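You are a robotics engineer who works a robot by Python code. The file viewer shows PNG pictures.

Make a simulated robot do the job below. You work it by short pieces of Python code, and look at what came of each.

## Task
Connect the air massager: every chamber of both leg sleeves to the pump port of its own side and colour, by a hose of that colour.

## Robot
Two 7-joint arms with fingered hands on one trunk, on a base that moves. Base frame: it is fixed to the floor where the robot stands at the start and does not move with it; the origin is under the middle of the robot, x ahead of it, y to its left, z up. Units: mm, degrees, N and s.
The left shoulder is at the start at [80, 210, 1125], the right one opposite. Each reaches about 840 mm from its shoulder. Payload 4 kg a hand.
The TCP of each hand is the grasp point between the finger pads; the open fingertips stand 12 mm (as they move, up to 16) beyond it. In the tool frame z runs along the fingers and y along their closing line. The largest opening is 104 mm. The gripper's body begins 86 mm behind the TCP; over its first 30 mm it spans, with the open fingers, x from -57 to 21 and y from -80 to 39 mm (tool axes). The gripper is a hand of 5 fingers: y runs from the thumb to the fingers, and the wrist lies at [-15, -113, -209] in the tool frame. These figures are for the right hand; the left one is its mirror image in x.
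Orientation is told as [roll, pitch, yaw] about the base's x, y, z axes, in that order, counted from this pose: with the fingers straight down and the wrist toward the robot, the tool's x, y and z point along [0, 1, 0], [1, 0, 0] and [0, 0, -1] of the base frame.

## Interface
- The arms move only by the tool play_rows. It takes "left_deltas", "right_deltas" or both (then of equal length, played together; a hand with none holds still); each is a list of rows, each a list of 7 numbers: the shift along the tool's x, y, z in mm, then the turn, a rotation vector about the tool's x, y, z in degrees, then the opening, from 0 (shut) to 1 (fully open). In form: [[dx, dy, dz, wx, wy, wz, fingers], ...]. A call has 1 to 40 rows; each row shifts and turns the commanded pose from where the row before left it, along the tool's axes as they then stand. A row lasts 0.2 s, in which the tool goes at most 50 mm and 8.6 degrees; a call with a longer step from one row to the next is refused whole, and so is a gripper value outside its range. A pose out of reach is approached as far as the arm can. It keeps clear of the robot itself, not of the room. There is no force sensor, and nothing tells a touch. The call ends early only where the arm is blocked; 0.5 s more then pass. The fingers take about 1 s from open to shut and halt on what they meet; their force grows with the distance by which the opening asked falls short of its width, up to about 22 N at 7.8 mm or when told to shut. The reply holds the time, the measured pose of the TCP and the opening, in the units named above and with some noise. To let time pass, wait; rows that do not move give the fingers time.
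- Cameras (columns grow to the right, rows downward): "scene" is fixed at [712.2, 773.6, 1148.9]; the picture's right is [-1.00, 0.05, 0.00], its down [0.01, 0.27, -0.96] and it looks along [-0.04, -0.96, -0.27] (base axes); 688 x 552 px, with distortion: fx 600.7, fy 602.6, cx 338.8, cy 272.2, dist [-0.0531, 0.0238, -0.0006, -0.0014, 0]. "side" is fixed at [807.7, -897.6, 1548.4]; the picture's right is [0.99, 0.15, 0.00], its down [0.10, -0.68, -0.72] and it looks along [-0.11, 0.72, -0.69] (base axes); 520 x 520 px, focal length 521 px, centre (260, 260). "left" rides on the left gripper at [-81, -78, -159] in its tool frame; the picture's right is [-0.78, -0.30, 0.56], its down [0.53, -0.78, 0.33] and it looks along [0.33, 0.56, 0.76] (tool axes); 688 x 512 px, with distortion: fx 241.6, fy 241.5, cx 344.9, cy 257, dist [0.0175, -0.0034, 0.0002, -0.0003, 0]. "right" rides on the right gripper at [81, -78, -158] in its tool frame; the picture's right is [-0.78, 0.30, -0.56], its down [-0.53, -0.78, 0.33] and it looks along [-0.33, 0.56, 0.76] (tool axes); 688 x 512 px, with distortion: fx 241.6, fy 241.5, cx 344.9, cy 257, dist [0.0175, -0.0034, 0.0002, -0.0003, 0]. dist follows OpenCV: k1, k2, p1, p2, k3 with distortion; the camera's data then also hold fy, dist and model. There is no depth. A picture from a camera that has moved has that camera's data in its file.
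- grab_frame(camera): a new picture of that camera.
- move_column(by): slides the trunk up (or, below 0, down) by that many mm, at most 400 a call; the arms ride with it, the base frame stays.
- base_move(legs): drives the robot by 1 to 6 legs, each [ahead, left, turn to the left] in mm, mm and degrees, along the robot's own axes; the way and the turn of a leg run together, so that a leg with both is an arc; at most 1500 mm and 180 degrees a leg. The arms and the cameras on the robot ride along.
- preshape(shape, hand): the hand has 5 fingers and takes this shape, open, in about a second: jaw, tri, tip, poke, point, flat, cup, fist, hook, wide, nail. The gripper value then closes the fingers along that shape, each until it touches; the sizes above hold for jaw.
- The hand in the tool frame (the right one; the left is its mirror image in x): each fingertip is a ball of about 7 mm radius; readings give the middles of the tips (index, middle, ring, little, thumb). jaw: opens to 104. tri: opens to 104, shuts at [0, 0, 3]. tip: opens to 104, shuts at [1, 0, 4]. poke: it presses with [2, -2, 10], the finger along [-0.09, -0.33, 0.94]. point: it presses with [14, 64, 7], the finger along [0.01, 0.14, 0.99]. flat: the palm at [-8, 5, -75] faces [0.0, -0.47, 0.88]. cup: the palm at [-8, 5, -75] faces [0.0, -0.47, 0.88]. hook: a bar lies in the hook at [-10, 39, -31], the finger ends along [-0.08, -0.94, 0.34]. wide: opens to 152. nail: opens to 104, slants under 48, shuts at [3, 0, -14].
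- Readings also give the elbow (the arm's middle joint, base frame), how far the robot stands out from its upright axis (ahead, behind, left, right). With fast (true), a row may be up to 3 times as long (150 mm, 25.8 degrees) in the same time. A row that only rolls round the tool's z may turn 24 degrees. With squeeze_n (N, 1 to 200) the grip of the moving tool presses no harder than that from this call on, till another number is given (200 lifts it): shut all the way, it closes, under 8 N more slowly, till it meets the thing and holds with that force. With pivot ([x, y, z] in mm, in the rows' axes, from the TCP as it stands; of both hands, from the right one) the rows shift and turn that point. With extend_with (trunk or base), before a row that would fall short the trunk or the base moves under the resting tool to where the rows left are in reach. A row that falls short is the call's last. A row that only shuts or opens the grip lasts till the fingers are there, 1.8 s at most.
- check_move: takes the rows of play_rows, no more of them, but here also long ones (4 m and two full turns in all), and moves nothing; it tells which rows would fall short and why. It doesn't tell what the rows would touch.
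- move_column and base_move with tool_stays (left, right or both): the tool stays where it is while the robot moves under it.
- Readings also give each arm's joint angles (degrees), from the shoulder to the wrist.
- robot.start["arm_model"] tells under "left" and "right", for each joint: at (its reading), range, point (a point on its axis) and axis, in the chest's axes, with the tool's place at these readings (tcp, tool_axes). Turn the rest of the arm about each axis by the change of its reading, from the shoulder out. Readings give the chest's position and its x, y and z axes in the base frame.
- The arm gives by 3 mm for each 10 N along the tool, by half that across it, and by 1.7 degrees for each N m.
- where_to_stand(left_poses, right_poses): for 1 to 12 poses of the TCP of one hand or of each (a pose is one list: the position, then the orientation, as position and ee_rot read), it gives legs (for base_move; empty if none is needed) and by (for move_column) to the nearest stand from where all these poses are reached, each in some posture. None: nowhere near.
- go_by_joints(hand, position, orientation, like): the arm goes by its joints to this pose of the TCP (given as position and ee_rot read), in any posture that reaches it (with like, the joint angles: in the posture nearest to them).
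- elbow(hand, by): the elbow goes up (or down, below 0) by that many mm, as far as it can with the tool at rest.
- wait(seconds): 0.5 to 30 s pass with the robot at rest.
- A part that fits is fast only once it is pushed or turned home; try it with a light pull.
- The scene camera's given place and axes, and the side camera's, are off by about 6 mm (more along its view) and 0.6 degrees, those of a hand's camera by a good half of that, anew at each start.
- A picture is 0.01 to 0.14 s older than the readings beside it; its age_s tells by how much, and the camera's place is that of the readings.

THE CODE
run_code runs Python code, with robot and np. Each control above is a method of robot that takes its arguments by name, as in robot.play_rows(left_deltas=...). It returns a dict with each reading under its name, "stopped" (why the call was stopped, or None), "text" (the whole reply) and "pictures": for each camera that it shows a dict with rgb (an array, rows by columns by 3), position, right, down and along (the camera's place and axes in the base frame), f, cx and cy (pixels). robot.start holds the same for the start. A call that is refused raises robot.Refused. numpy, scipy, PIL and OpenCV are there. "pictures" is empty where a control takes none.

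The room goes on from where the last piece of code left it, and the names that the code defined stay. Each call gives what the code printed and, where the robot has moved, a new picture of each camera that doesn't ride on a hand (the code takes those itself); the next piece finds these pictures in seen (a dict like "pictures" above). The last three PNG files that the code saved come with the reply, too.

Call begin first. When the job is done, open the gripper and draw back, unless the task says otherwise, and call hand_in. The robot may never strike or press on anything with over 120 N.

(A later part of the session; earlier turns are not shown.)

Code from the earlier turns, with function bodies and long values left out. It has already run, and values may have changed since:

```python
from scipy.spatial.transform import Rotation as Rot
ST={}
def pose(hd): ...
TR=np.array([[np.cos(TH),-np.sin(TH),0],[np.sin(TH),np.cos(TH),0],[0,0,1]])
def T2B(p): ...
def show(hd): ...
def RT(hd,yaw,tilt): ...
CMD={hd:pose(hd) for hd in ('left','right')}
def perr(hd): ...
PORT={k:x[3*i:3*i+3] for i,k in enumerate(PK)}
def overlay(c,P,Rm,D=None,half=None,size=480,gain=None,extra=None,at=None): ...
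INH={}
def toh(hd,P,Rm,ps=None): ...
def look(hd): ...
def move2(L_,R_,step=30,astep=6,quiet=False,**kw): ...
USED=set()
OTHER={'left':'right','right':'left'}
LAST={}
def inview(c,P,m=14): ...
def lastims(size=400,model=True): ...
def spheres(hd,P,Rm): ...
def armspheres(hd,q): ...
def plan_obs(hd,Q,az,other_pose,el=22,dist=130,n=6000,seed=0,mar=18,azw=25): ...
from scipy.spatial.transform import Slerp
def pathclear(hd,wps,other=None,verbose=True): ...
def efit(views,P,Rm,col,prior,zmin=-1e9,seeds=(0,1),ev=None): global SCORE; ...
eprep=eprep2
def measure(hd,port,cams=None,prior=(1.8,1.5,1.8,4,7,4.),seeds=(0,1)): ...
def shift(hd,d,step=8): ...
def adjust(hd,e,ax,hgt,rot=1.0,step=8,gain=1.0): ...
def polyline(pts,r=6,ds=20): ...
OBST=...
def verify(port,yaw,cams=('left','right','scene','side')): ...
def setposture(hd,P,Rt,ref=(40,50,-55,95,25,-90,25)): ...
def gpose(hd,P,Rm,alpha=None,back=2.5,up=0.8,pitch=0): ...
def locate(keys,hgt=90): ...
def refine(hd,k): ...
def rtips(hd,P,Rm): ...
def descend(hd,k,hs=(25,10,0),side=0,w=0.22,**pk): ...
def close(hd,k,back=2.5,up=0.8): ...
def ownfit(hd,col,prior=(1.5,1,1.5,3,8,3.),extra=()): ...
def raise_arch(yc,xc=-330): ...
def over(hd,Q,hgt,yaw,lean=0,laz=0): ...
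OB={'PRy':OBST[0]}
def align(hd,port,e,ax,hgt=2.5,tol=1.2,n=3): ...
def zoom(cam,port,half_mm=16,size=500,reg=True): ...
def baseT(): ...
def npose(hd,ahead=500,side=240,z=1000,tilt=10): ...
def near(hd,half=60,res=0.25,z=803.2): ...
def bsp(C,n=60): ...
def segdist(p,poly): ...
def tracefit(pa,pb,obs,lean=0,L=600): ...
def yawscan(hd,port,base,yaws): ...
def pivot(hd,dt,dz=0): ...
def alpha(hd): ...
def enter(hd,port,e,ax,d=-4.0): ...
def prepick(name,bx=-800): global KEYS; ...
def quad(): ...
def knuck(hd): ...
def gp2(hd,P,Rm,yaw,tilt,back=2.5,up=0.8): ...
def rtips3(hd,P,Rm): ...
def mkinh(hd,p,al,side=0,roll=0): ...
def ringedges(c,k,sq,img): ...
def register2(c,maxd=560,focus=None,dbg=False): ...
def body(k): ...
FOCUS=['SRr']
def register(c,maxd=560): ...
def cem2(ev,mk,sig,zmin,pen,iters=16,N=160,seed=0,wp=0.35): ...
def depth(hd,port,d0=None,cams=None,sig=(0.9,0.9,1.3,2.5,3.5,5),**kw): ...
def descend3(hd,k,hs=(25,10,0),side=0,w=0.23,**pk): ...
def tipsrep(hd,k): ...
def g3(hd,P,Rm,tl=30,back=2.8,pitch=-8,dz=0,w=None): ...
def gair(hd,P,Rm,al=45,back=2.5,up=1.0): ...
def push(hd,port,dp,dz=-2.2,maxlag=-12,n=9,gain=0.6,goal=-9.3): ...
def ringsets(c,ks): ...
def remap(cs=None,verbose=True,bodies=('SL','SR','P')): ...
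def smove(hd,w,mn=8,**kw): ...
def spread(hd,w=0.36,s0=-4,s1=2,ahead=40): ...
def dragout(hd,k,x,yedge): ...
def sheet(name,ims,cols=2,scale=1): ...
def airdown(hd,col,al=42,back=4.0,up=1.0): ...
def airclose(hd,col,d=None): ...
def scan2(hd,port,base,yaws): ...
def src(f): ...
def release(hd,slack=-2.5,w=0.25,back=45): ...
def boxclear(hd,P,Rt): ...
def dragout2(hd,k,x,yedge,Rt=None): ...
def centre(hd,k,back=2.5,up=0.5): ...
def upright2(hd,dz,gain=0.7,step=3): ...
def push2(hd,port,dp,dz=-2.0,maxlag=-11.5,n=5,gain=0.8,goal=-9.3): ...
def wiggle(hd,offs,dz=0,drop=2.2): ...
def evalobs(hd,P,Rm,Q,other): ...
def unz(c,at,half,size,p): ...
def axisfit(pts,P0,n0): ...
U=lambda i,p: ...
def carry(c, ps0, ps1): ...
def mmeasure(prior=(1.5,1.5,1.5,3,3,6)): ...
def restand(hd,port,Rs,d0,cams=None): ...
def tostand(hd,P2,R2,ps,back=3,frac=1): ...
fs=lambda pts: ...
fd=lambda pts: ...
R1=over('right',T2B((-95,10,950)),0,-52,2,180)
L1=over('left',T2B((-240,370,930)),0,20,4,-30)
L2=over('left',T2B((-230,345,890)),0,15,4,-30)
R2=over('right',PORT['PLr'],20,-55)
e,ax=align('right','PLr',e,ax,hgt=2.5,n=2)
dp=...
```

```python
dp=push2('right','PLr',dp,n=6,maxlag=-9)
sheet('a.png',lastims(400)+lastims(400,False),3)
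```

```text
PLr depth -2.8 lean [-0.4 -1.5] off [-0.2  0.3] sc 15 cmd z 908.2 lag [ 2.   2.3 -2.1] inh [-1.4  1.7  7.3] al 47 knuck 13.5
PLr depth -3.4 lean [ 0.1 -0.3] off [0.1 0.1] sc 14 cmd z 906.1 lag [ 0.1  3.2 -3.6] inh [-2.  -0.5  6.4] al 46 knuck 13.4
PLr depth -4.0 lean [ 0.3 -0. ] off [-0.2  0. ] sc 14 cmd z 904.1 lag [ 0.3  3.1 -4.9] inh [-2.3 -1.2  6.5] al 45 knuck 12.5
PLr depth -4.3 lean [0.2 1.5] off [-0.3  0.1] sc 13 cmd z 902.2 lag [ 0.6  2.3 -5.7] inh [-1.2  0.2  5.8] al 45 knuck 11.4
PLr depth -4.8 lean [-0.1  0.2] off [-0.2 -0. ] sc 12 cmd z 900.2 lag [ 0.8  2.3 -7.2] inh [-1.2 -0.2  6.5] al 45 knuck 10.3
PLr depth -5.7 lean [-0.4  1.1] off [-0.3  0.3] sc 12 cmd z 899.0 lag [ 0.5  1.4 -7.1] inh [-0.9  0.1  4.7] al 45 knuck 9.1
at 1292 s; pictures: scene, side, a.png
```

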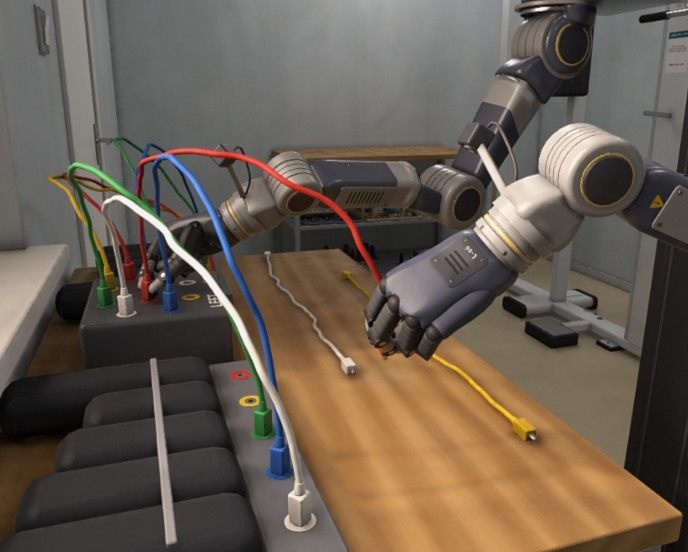

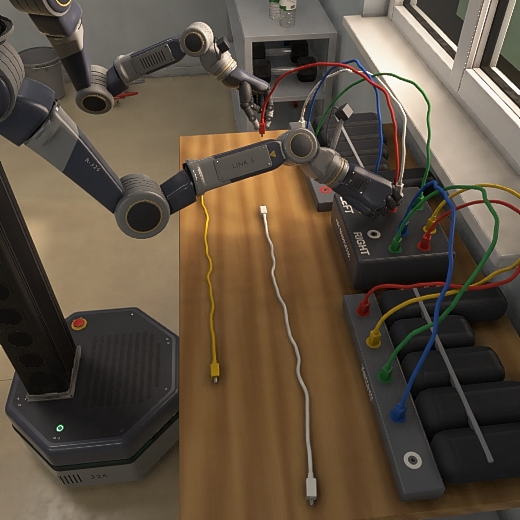

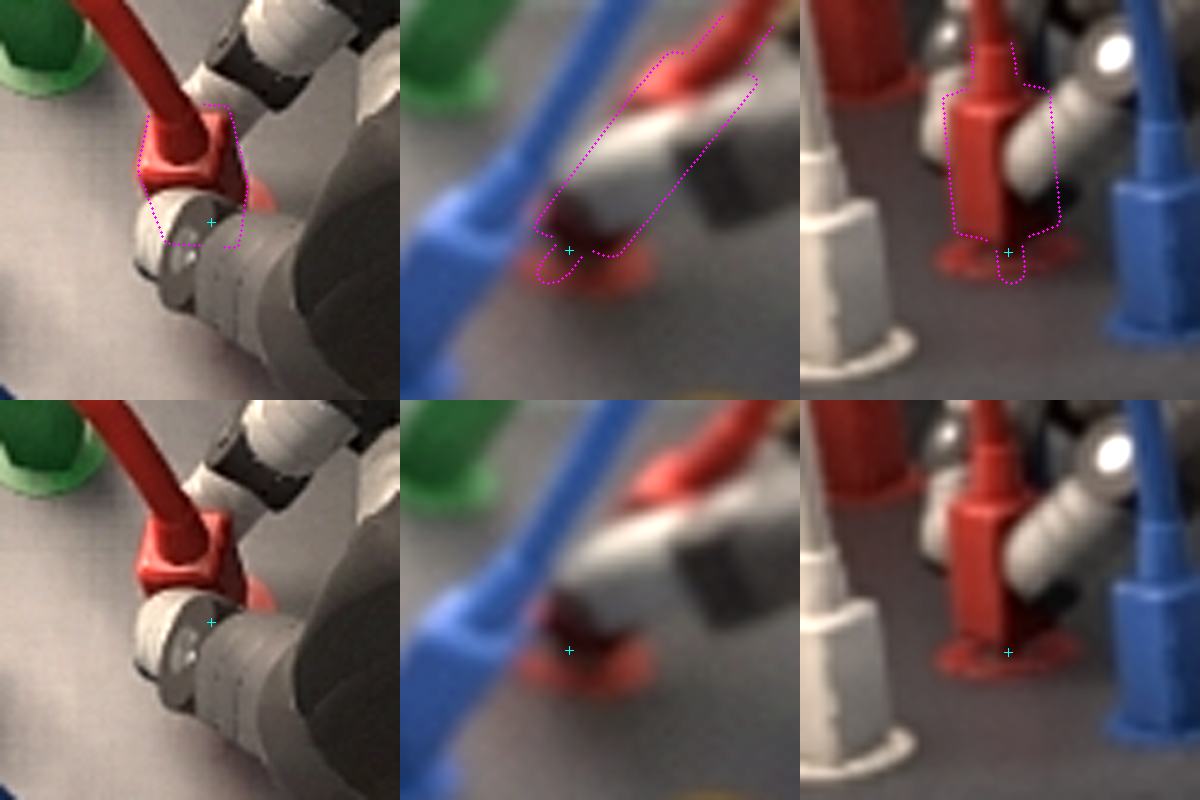

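```python
dp=push2('right','PLr',dp,n=4,maxlag=-10.5)
print(ST['left_fingertips'])
ims=lastims(400)+[overlay(c,None,None,at=pose('left')[0],size=400) for c in (look('left'),look('scene'),look('side'))]
sheet('a.png',ims,3)
```

```text
PLr depth -7.9 lean [-0.6  1.8] off [-0.1 -0.3] sc 10 cmd z 897.8 lag [ 0.2  2.4 -6.9] inh [-0.6 -1.4  7.4] al 45 knuck 7.5
PLr depth -9.9 lean [1.  1.6] off [-0.1  0.1] sc 9 cmd z 895.8 lag [ 0.4  1.9 -8.1] inh [-2.8 -1.   6.3] al 44 knuck 6.4
[[-9.6, 11.2, 4.6], [8.7, -2.3, -2.7], [24.7, -4.1, -66.1], [37.2, -4.8, -69.6], [-2.2, -10.3, 3.2]]
at 1294 s; pictures: scene, side, a.png
```

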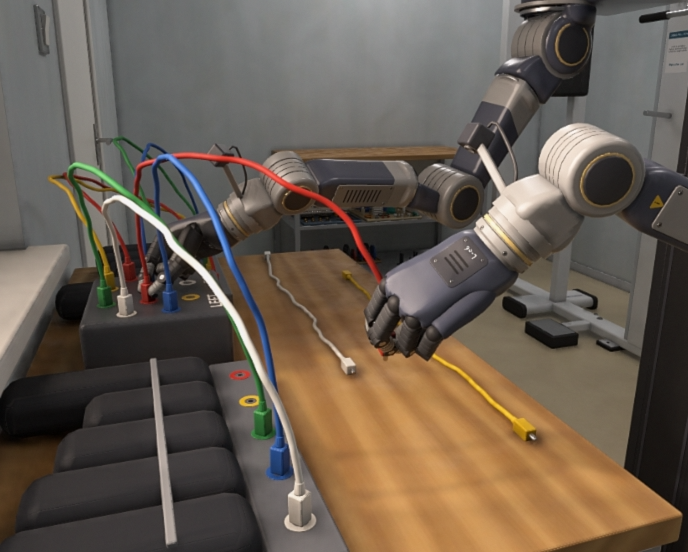

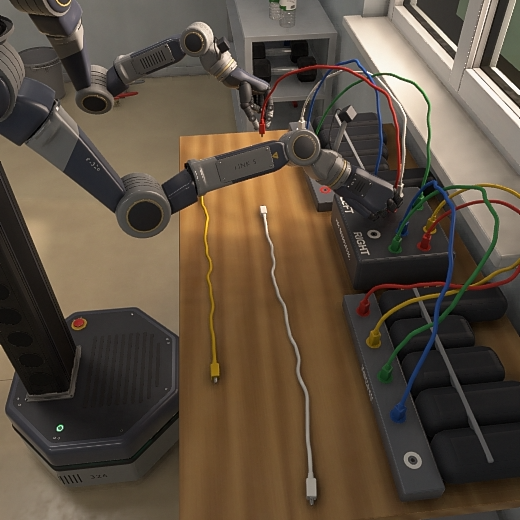

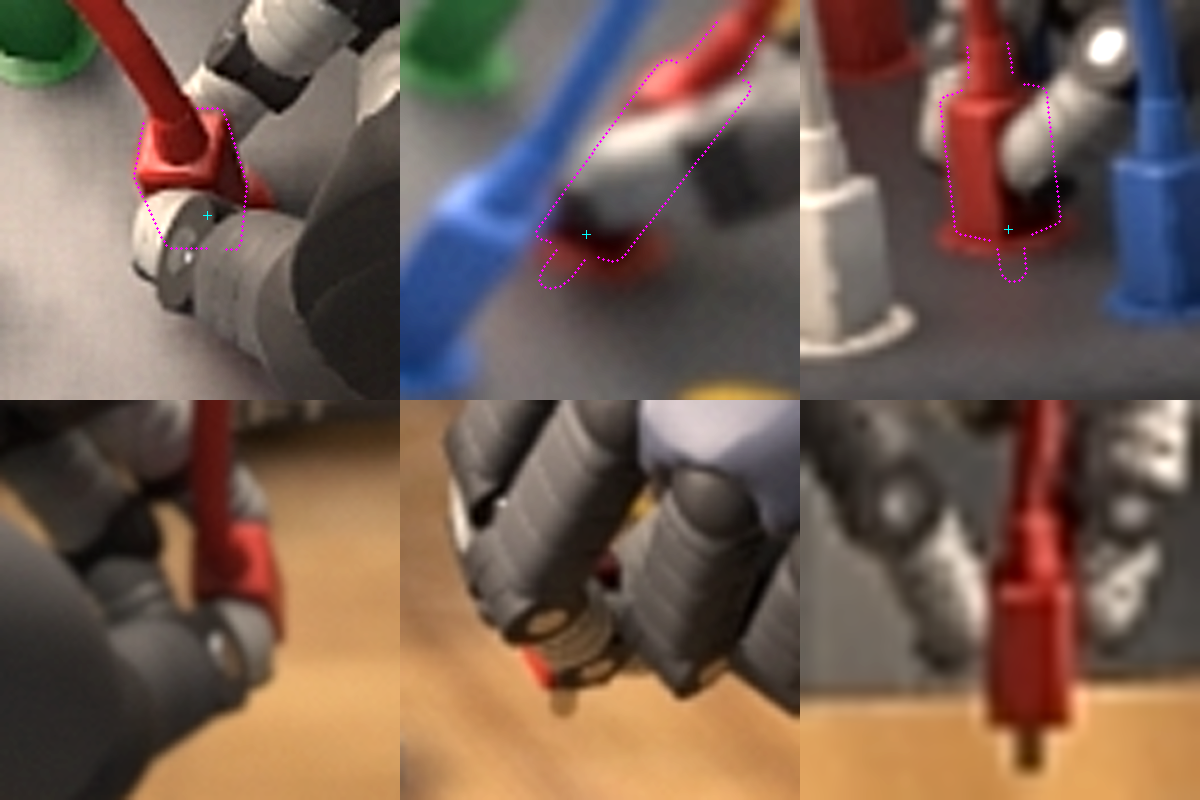

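```python
shift('right',TR@np.array([0,-0.8,-1.3]),step=3); print(perr('right')[0]@TR)
release('right',w=0.21)
USED.add('PLr')
ims=verify('PLr',-55)
ims+= [zoom(n,'PLr',half_mm=22,size=330) for n in ('left','right','scene')]
sheet('a.png',ims,4); print(ST['left_fingertips'])
```

```text
[ 0.21  1.24 -9.05]
 clearance (13, 3, array([-20.,  19., 926.])) joint margin 59 q2min 35 q end [  1.  35. -14.  71. -18. -56.  88.]
PLr depth -10.2 lean [ 2.7 -0.9] sc 21
[[-8.6, 12.2, 5.2], [8.7, -2.3, -2.7], [24.7, -4.1, -66.1], [37.2, -4.8, -69.6], [-0.9, -9.9, 3.1]]
at 1301 s; pictures: scene, side, a.png
```

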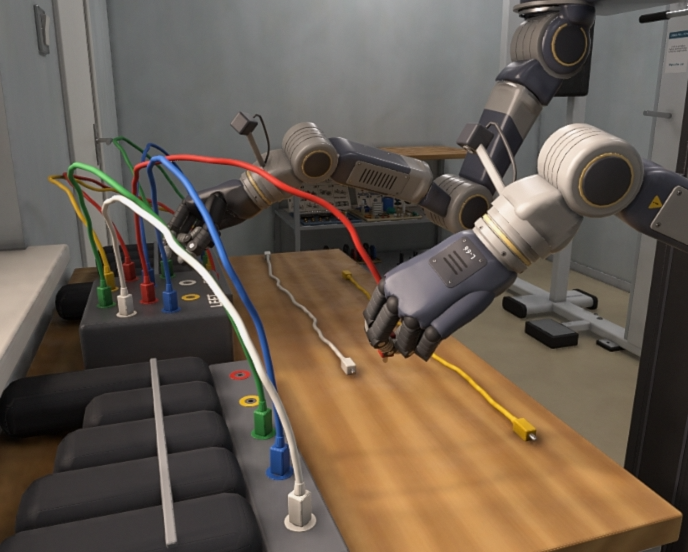

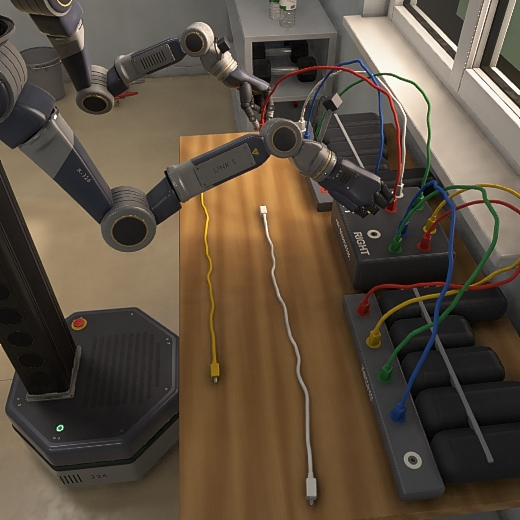

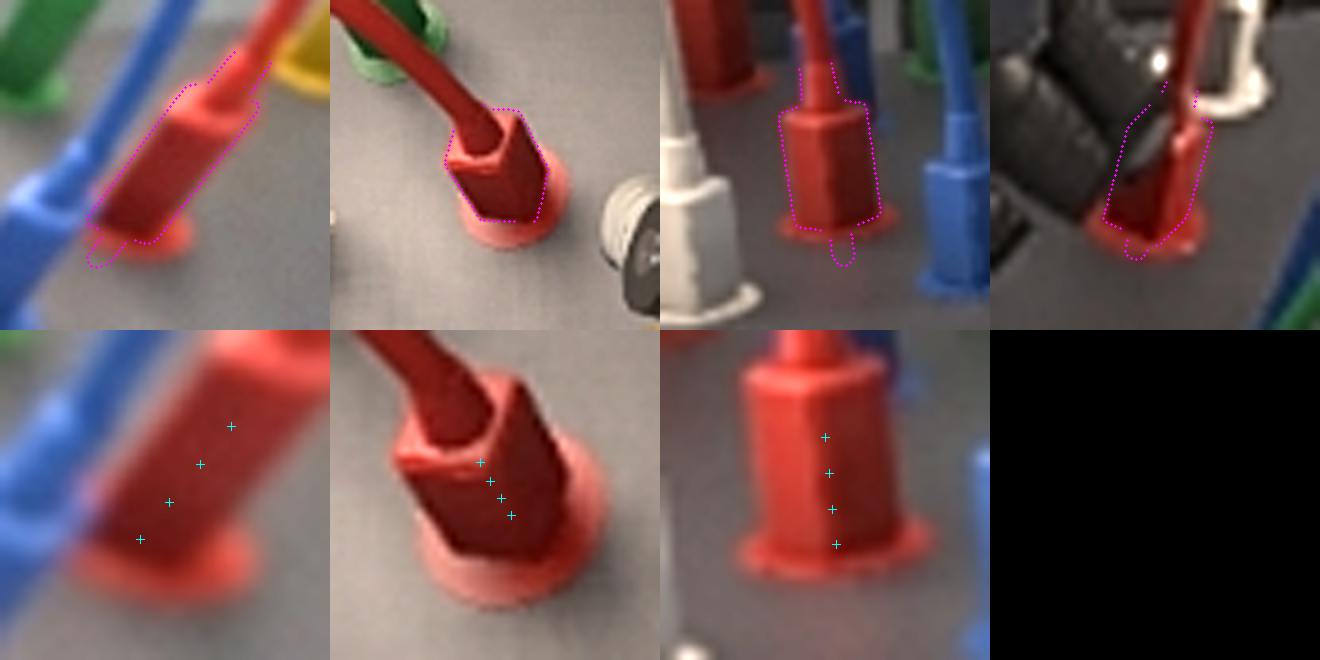

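```python
smove('right',[(T2B((-110,-15,975)),RT('right',-50,-38)),(T2B((-200,10,985)),RT('right',-10,-45))],mn=5,step=20)
vs=[c for c in (look(n) for n in ('left','right','side','scene')) if inview(c,pose('left')[0])]
print([c['hand'] for c in vs], ST['left_fingertips'])
res=[]; ev=None; ps=pose('left')
for al,p in ((66,(-2,0.5,9)),(76,(-4,0.5,9)),(86,(-5,0.5,9)),(76,(-6,0.5,5))):
    a,b=mkinh('left',p,al); P0,R0=ps[0]+ps[1]@a,ps[1]@b
    ev=ev or [eprep(c,P0,'r') for c in vs]
    P2,R2=efit(vs,P0,R0,'r',(2,1.5,2,4,5,6),seeds=(0,),ev=ev); a,b=toh('left',P2,R2); res.append((LAST['score'],P2,R2)); print(al,'%.1f'%LAST['score'],a.round(1),np.degrees(np.arctan2(b[2,2],b[0,2])).round(),b[1,2].round(2))
res.sort(key=lambda a:-a[0])
sheet('a.png',[overlay(c,res[0][1],res[0][2],size=330) for c in vs]+[overlay(c,None,None,at=res[0][1],size=330) for c in vs],len(vs))
```

```text
clearance (38, 0, array([-54.,   3., 950.])) joint margin 37 q2min 21 q end [ 23.  21. -10. 100.  40. -78.  21.]
['left', 'right', 'side', 'scene'] [[-9.4, 12.2, 3.8], [8.7, -2.3, -2.7], [24.7, -4.1, -66.1], [37.2, -4.8, -69.6], [-1.4, -10.6, 1.3]]
66 28.0 [-1.7  1.3  8.5] 67.0 0.01
76 26.4 [-1.7  1.2  8.6] 67.0 0.01
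86 22.6 [-4.3  0.3  7.7] 77.0 -0.06
76 24.1 [-3.8  0.6  7.7] 73.0 -0.04
at 1304 s; pictures: scene, side, a.png
```

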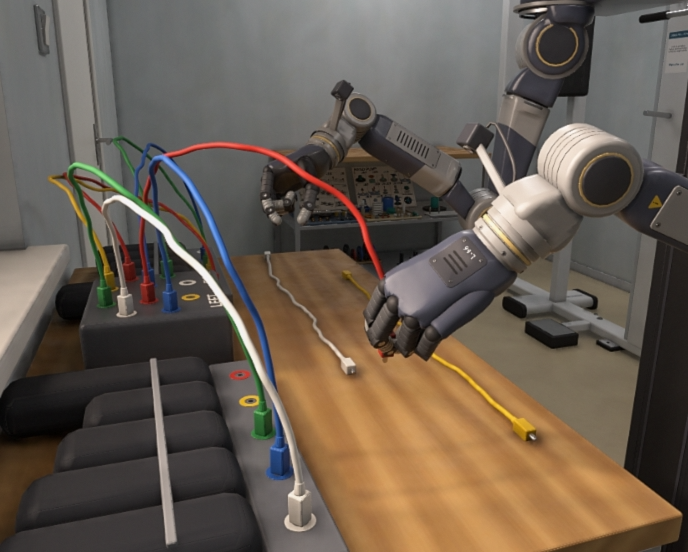

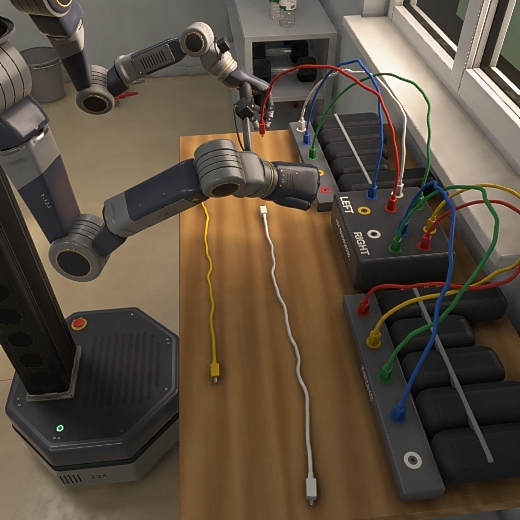

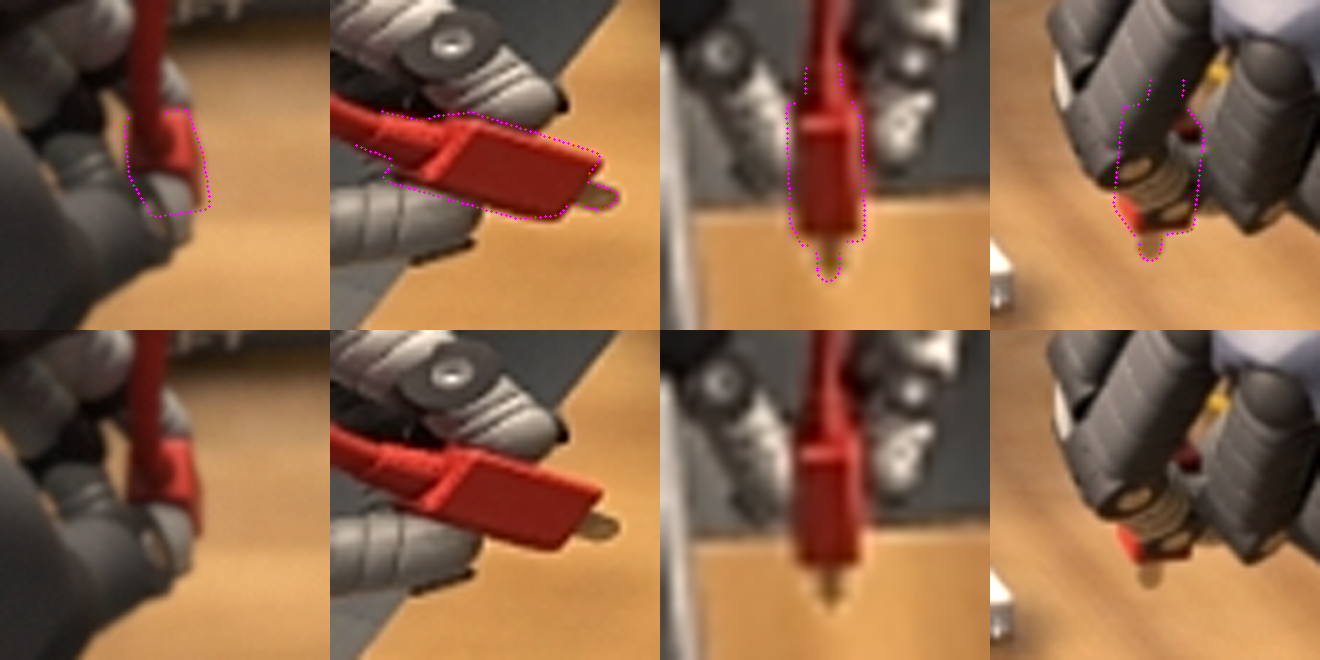

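```python
INH['left']=mkinh('left',(-1.7,1.2,8.5),67)
yawscan('left','SLr',baseT(),[45,55,65,75,85])
OB['PLr']=polyline([(5,36,890),(8,38,950),(20,55,1040),(25,110,1120),(-10,180,1110),(-60,215,1020),(-95,200,930),(-100,189,860)],r=12); OBST[:]=list(OB.values())
oth=over('left',PORT['SLr'],0,62)
G=[]
for az,s_ in ((-125,1),(-150,2)):
    G+=plan_obs('right',PORT['SLr'],az,oth,el=20,dist=120,n=10000,seed=s_,mar=22,azw=15)
```

```text
SLr 45 hose 56 (PLg,8) box -4 (3) ik err 0.0 margin 44 [ -3.  42. -44.  60.  -9. -71.  99.]
  SLr 55 hose 68 (PLg,4) box 0 (3) ik err 0.0 margin 38 [-10.  44. -37.  55. -15. -77. 107.]
  SLr 65 hose 72 (PLb,13) box 5 (3) ik err 0.0 margin 34 [-17.  47. -30.  47. -20. -81. 116.]
  SLr 75 hose 58 (PLb,13) box 11 (3) ik err 0.0 margin 30 [-23.  51. -25.  38. -24. -85. 124.]
  SLr 85 hose 43 (PLb,13) box 16 (3) ik err 0.0 margin 22 [-27.  59. -23.  24. -23. -87. 135.]
obs [-75.  69. 948.] [ -0. -75.  45.] (-131, 17, 258, 29) [  -3.   35.   30.   36.  104.  -72. -122.]
obs [-67.  99. 952.] [-28. -68.  67.] (-135, 20, 230, 23) [  -8.   33.   26.   45.  104.  -63. -127.]
obs [-76.  46. 959.] [-47. -54.  87.] (-125, 18, 284, 39) [   8.   32.    7.   51.  100.  -66. -128.]
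obs [-73.  78. 947.] [ 34. -71.   7.] (-136, 22, 248, 23) [ -13.   31.   37.   44.  107.  -63. -115.]
obs [-116.   68.  919.] [ 42. -62. -15.] (-152, 20, 261, 27) [ -43.   16.   55.   66.  124.  -39. -119.]
obs [-112.   50.  937.] [  7. -61.   3.] (-157, 26, 249, 37) [ 23.   9. -36.  78.  18.  13. -10.]
obs [-113.   67.  907.] [ 13. -65.   6.] (-155, 17, 244, 23) [ -53.   19.   68.   67.  117.  -38. -130.]
obs [-129.   68.  955.] [ 56. -63. -24.] (-150, 24, 288, 40) [ -32.   12.   40.   69.  131.  -41. -114.]
at 1304 s; pictures: none, as the robot has not moved
```

```python
Po,Ro=G[5][:2]
wr=[(T2B((-170,20,965)),Slerp([0,1],Rot.from_matrix([CMD['right'][1],Ro]))(0.6).as_matrix()),(Po,Ro)]
smove('right',wr,step=20,astep=5); show('right')
ob=OB.pop('PLr'); OBST[:]=list(OB.values())
wl=[over('left',T2B((-170,280,885)),0,42,8,10),over('left',T2B((-115,215,870)),0,60,7,25),over('left',PORT['SLr'],22,68,4,30)]
pathclear('left',wl)
```

```text
clearance (37, 1, array([-112.,   50.,  937.])) joint margin 42 q2min 3 q end [ 41.  13. -59.  78.  42.  16. -27.]
right T [-112.62   47.95  936.6 ] rpy [  7.4 -61.4  17.4] w 25.7 q [ 50.  18. -76.  79.  61.  20. -40.] elb [-622. -124.  948.]
 clearance (3, 0, array([-99., 192., 883.])) joint margin 25 q2min 28 q end [ -9.  57. -53.  48.   3. -88. 121.]
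at 1308 s; pictures: scene, side
```

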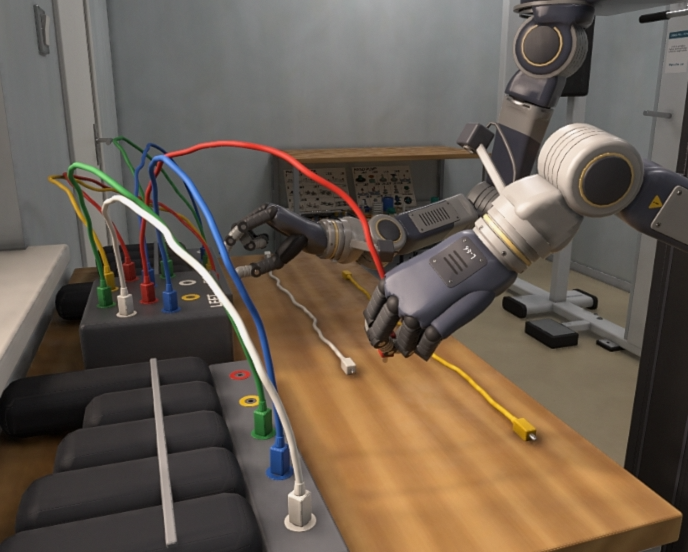

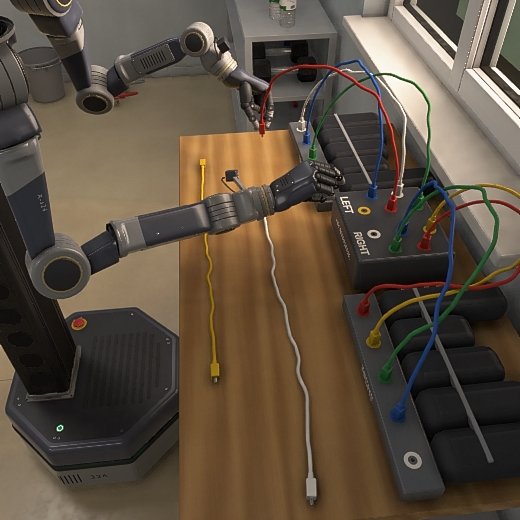

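```python
def handgap(hd,pl):
    oh=OTHER[hd]; C,r=spheres(hd,*pl); C2,r2=spheres(oh,*CMD[oh]); C3,r3=armspheres(oh,ST[oh+'_joint angles']); C2=np.r_[C2,C3]; r2=np.r_[r2,r3]
    d=np.linalg.norm(C[:,None]-C2[None],axis=2)-r[:,None]-r2[None]; return round(d.min()),np.unravel_index(d.argmin(),d.shape)
print([handgap('left',p) for p in wl+[over('left',PORT['SLr'],-10,68)]])
smove('left',wl[:2],mn=2,step=15,astep=4); print(ST['left_fingertips'])
quad()
```

```text
[(158, (np.int64(6), np.int64(13))), (107, (np.int64(11), np.int64(13))), (58, (np.int64(12), np.int64(7))), (28, (np.int64(12), np.int64(9)))]
 clearance (25, 0, array([-116.,  218.,  900.])) joint margin 25 q2min 28 q end [  2.  53. -55.  63.   6. -90. 110.]
[[-8.9, 12.1, 3.7], [8.7, -2.3, -2.7], [24.7, -4.1, -66.1], [37.2, -4.8, -69.6], [-1.4, -10.6, 1.3]]
at 1312 s; pictures: scene, side, a.png
```

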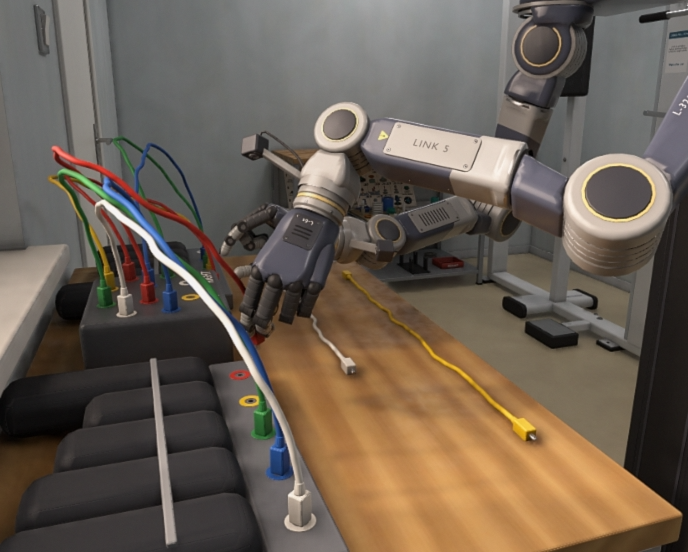

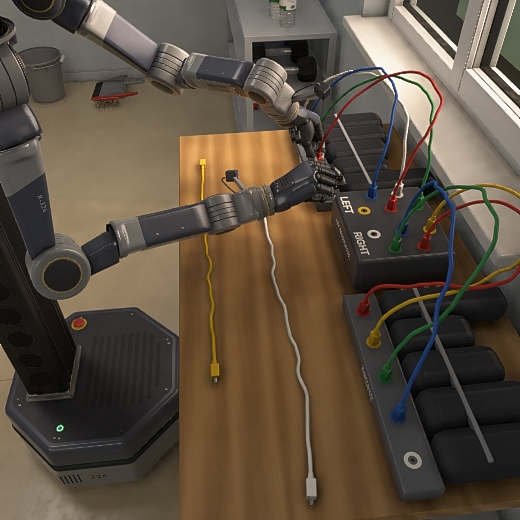

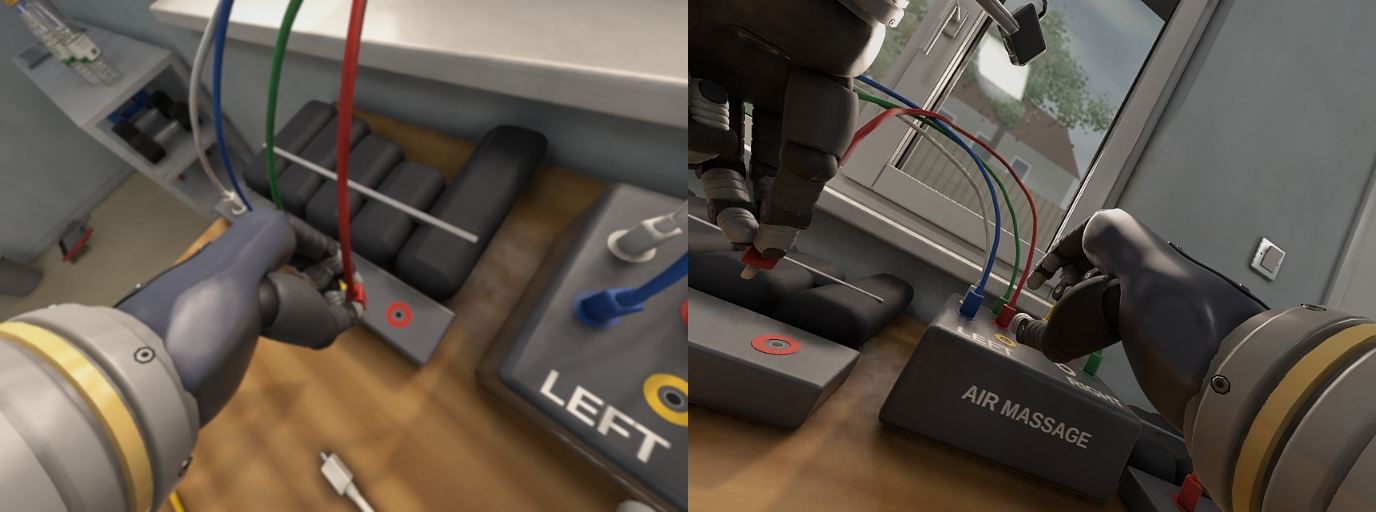

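```python
smove('left',[over('left',PORT['SLr'],16,66,2,30)],mn=-2,step=12,astep=4)
FOCUS[0]='SLr'
e,ax=measure('left','SLr',('left','right','scene'),prior=(2,1.5,2,4,7,5.))
sheet('a.png',lastims(400)+lastims(400,False),3); print(ST['left_fingertips'])
```

```text
clearance (2, 0, array([-100.,  191.,  877.])) joint margin 26 q2min 54 q end [ -8.  55. -55.  50.   2. -87. 122.]
SLr tip [-2.9 -0.6 15.8] lean [ 8.3 -1.9] | inh [-3.7  0.1  8.5] al 60 sc -1 sp 0.9 w 3.7 lag [1.6 1.3 0.2]
[[-8.9, 12.1, 3.7], [8.7, -2.3, -2.7], [24.7, -4.1, -66.1], [37.2, -4.8, -69.6], [-1.4, -10.6, 1.3]]
at 1313 s; pictures: scene, side, a.png
```

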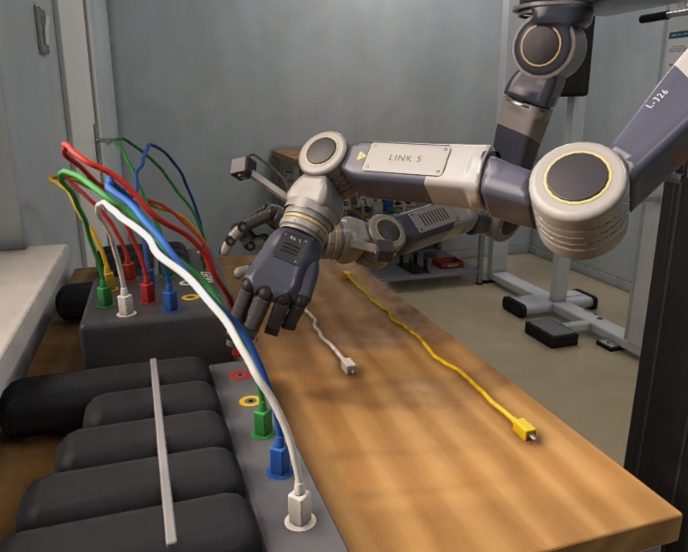

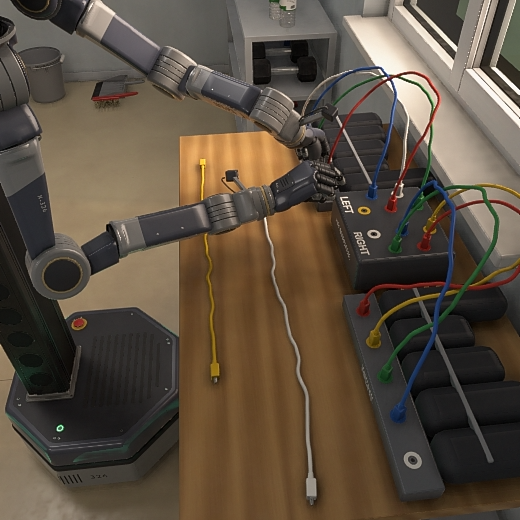

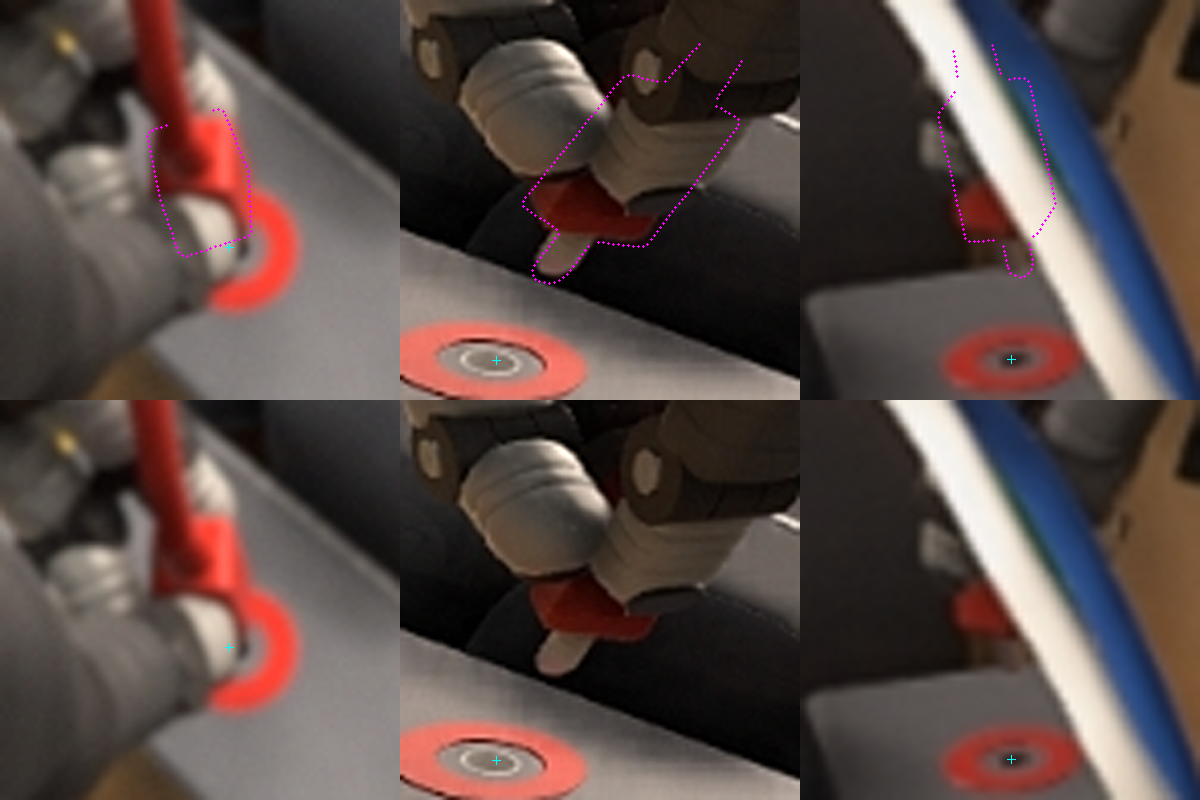

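```python
adjust('left',e,ax,5,rot=0.3,gain=0.7)
INH['left']=mkinh('left',(-2.5,0.7,8.5),65)
e,ax=measure('left','SLr',prior=(1.5,1.2,1.5,3,4,4.)); print(handgap('left',CMD['left']),knuck('left'))
sheet('a.png',lastims(400)+lastims(400,False),3)
```

```text
SLr tip [1.6 1.9 4.6] lean [ 3. -4.] | inh [-4.8 -0.2  7.8] al 62 sc 7 sp 0.1 w 3.7 lag [ 1.  -0.2  2.4]
(46, (np.int64(12), np.int64(9))) (np.float64(12.4), 3)
at 1314 s; pictures: scene, side, a.png
```

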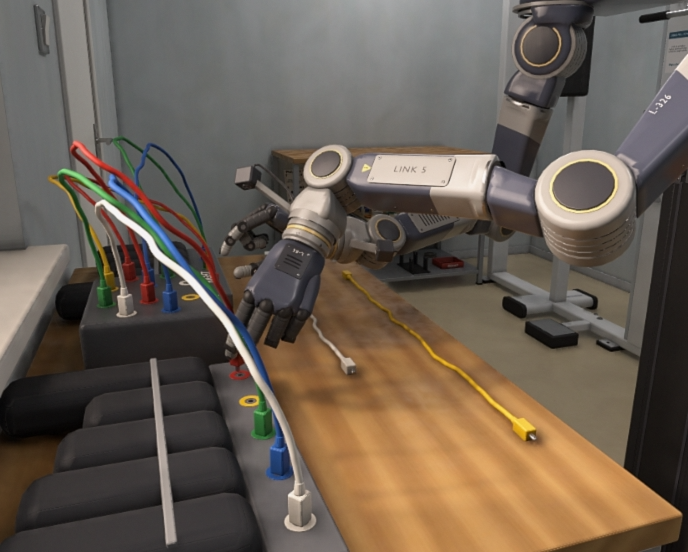

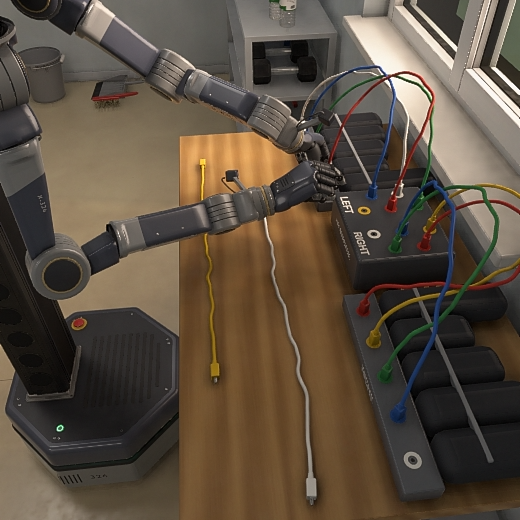

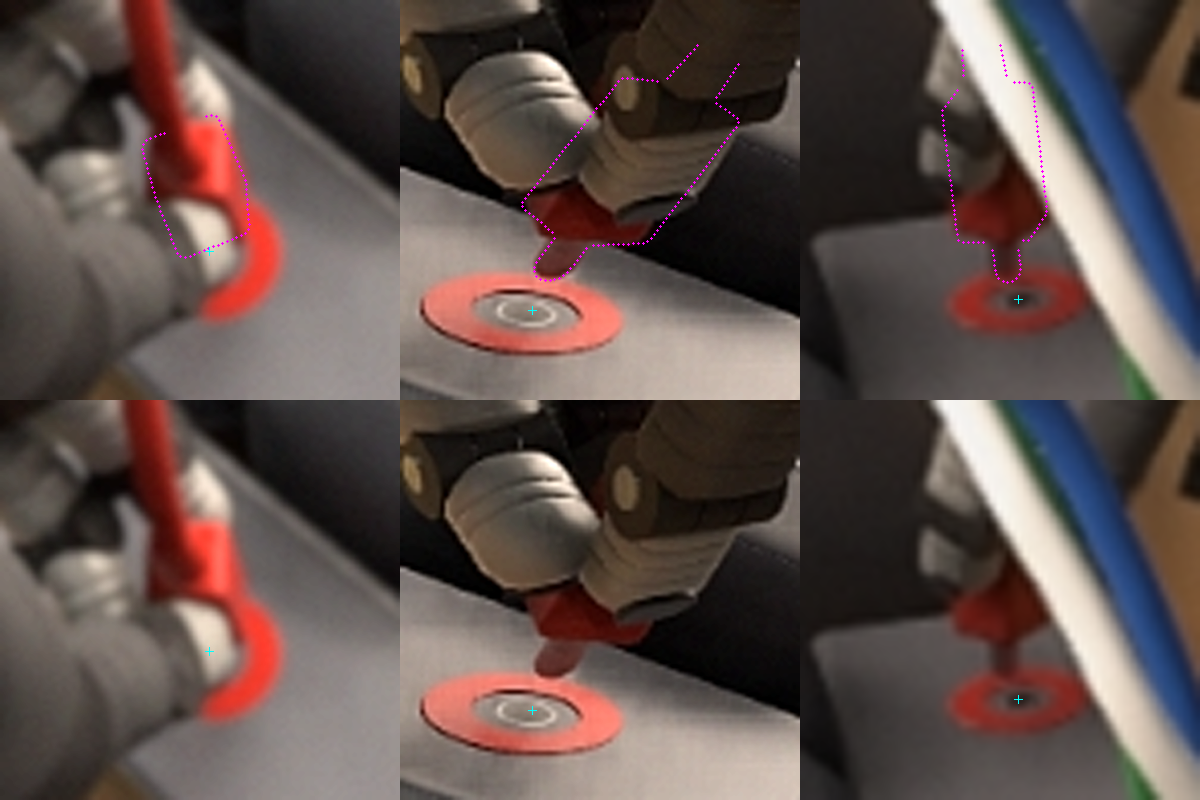

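```python
adjust('left',e,ax,2.5,rot=0.5,gain=0.8,step=4)
e,ax=measure('left','SLr',prior=(1.5,1.2,1.5,3,4,4.))
sheet('a.png',lastims(400)+[zoom(n,'SLr',half_mm=18,size=400) for n in ('left','right','scene')],3)
```

```text
SLr tip [1.4 0.6 3.6] lean [ 0.5 -2.1] | inh [-4.7  0.3  8.2] al 62 sc 10 sp 0.0 w 3.7 lag [ 0.6 -0.3  0.4]
at 1315 s; pictures: scene, side, a.png
```

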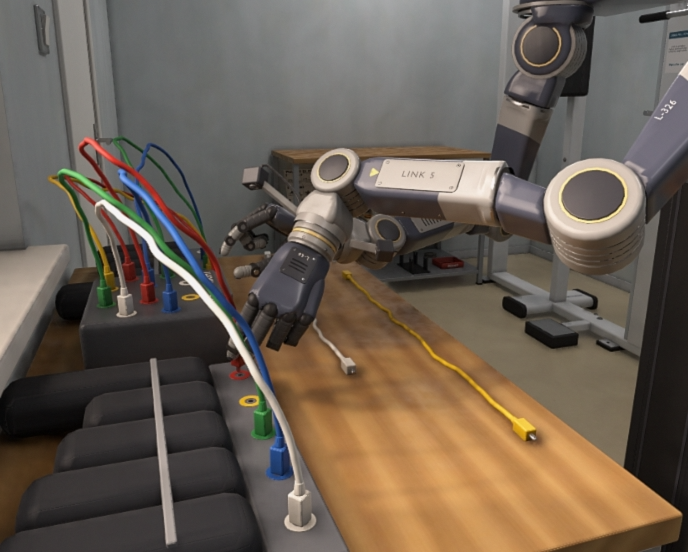

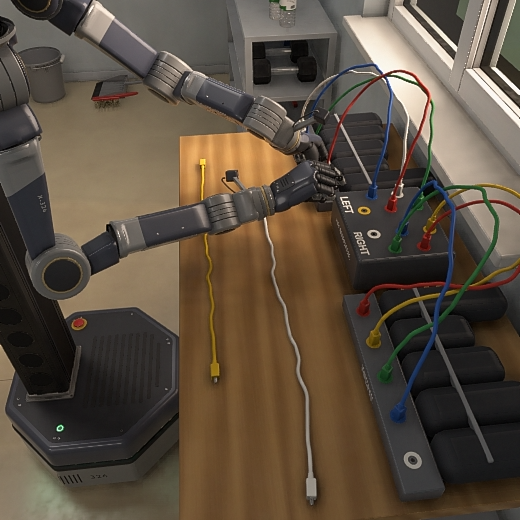

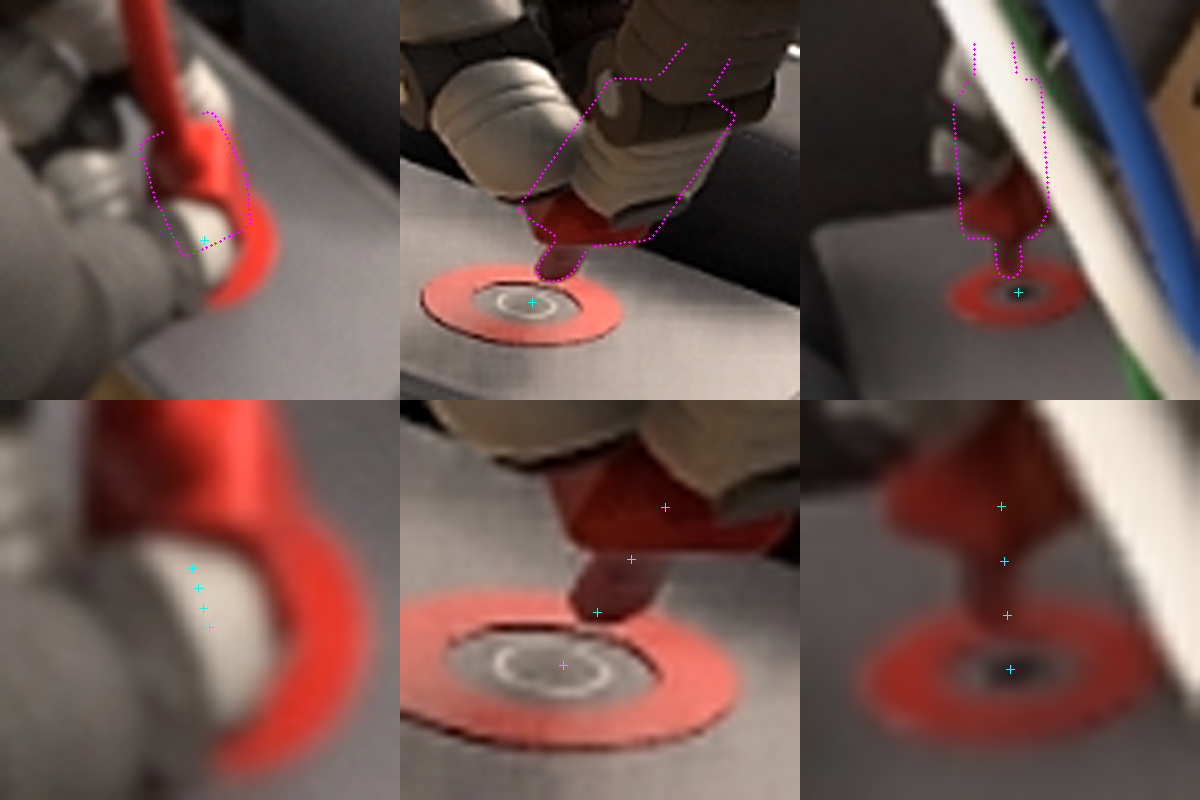

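```python
shift('left',TR@np.array([-1.6,0,-1.5]),step=3); shift('left',(0,0,-6),step=3)
dp=depth('left','SLr',sig=(1.2,1.2,1.8,2.5,3.5,5)); print(ST['left_fingertips'])
sheet('a.png',lastims(400)+[zoom(n,'SLr',half_mm=18,size=400) for n in ('left','right','scene')],3)
```

```text
SLr depth -3.2 lean [ 0.6 -1.8] off [-0.2 -0.5] sc 4 cmd z 856.1 lag [ 1.1  0.6 -1. ] inh [-4.2  0.8  7.7] al 62 knuck 11.5
[[-8.9, 12.1, 3.7], [8.7, -2.3, -2.7], [24.7, -4.1, -66.1], [37.2, -4.8, -69.6], [0.0, -9.0, 2.4]]
at 1317 s; pictures: scene, side, a.png
```

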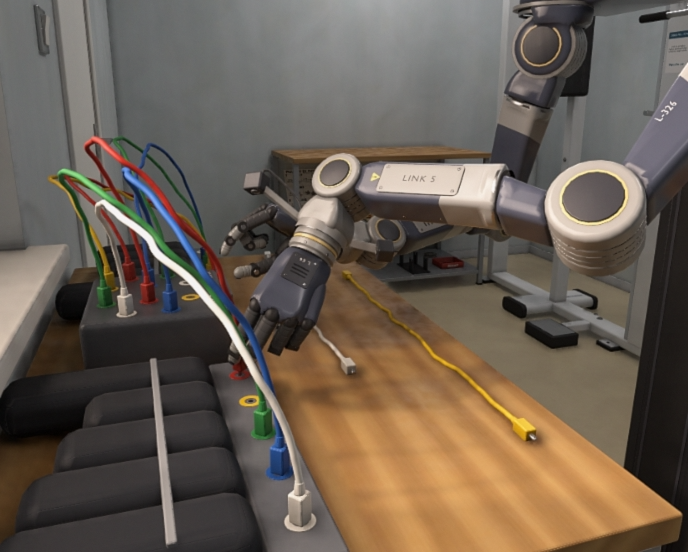

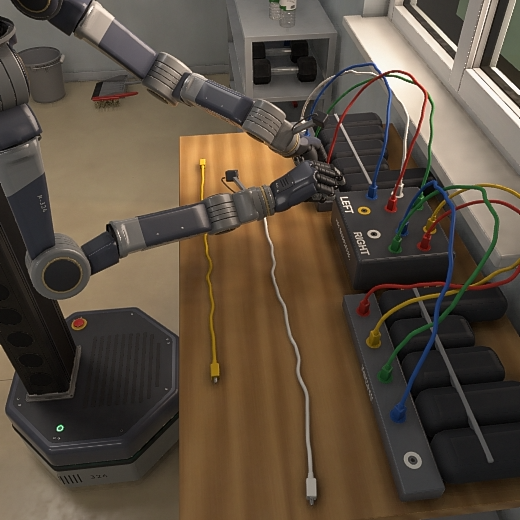

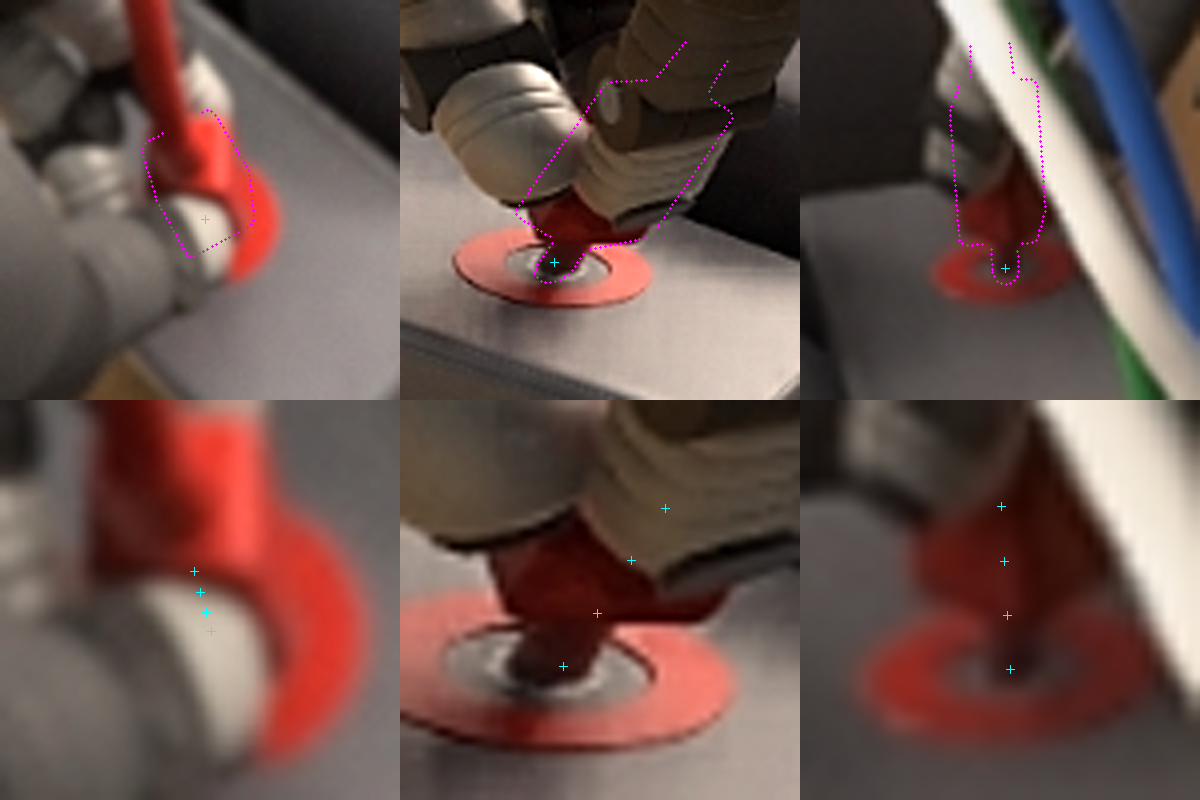

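```python
for i in range(4):
    dp=push2('left','SLr',dp,n=1,gain=0.6); t=ST['left_fingertips']; print('   ',t[0],t[4])
    if t[0][1]<9 or t[4][1]>-7 or dp<-9.3: break
sheet('a.png',lastims(400)+[zoom(n,'SLr',half_mm=18,size=400) for n in ('left','right','scene')],3)
```

```text
SLr depth -3.2 lean [-0.1 -3.2] off [-0.3  0. ] sc 3 cmd z 854.0 lag [ 0.8  1.8 -2.7] inh [-4.5  1.5  8.5] al 62 knuck 10.9
    [-8.9, 12.1, 3.7] [0.0, -9.0, 2.4]
SLr depth -4.7 lean [ 2.7 -1.3] off [-0.2  0.2] sc 1 cmd z 852.1 lag [-0.   2.  -2.8] inh [-3.6  1.8  6.6] al 60 knuck 8.4
    [-8.9, 12.1, 3.7] [0.0, -9.0, 2.4]
SLr depth -4.4 lean [ 0.9 -0.4] off [-0.4  0.3] sc 1 cmd z 850.1 lag [-0.3  0.9 -2.9] inh [-6.1  1.1  6.1] al 62 knuck 8.2
    [-8.9, 12.1, 3.7] [0.0, -9.0, 2.4]
SLr depth -4.7 lean [ 1.5 -0.9] off [-0.5  0.5] sc 2 cmd z 848.0 lag [-0.4  0.5 -4.7] inh [-6.5  0.7  6.3] al 62 knuck 8.3
    [-8.9, 12.1, 3.7] [0.0, -9.0, 2.4]
at 1320 s; pictures: scene, side, a.png
```

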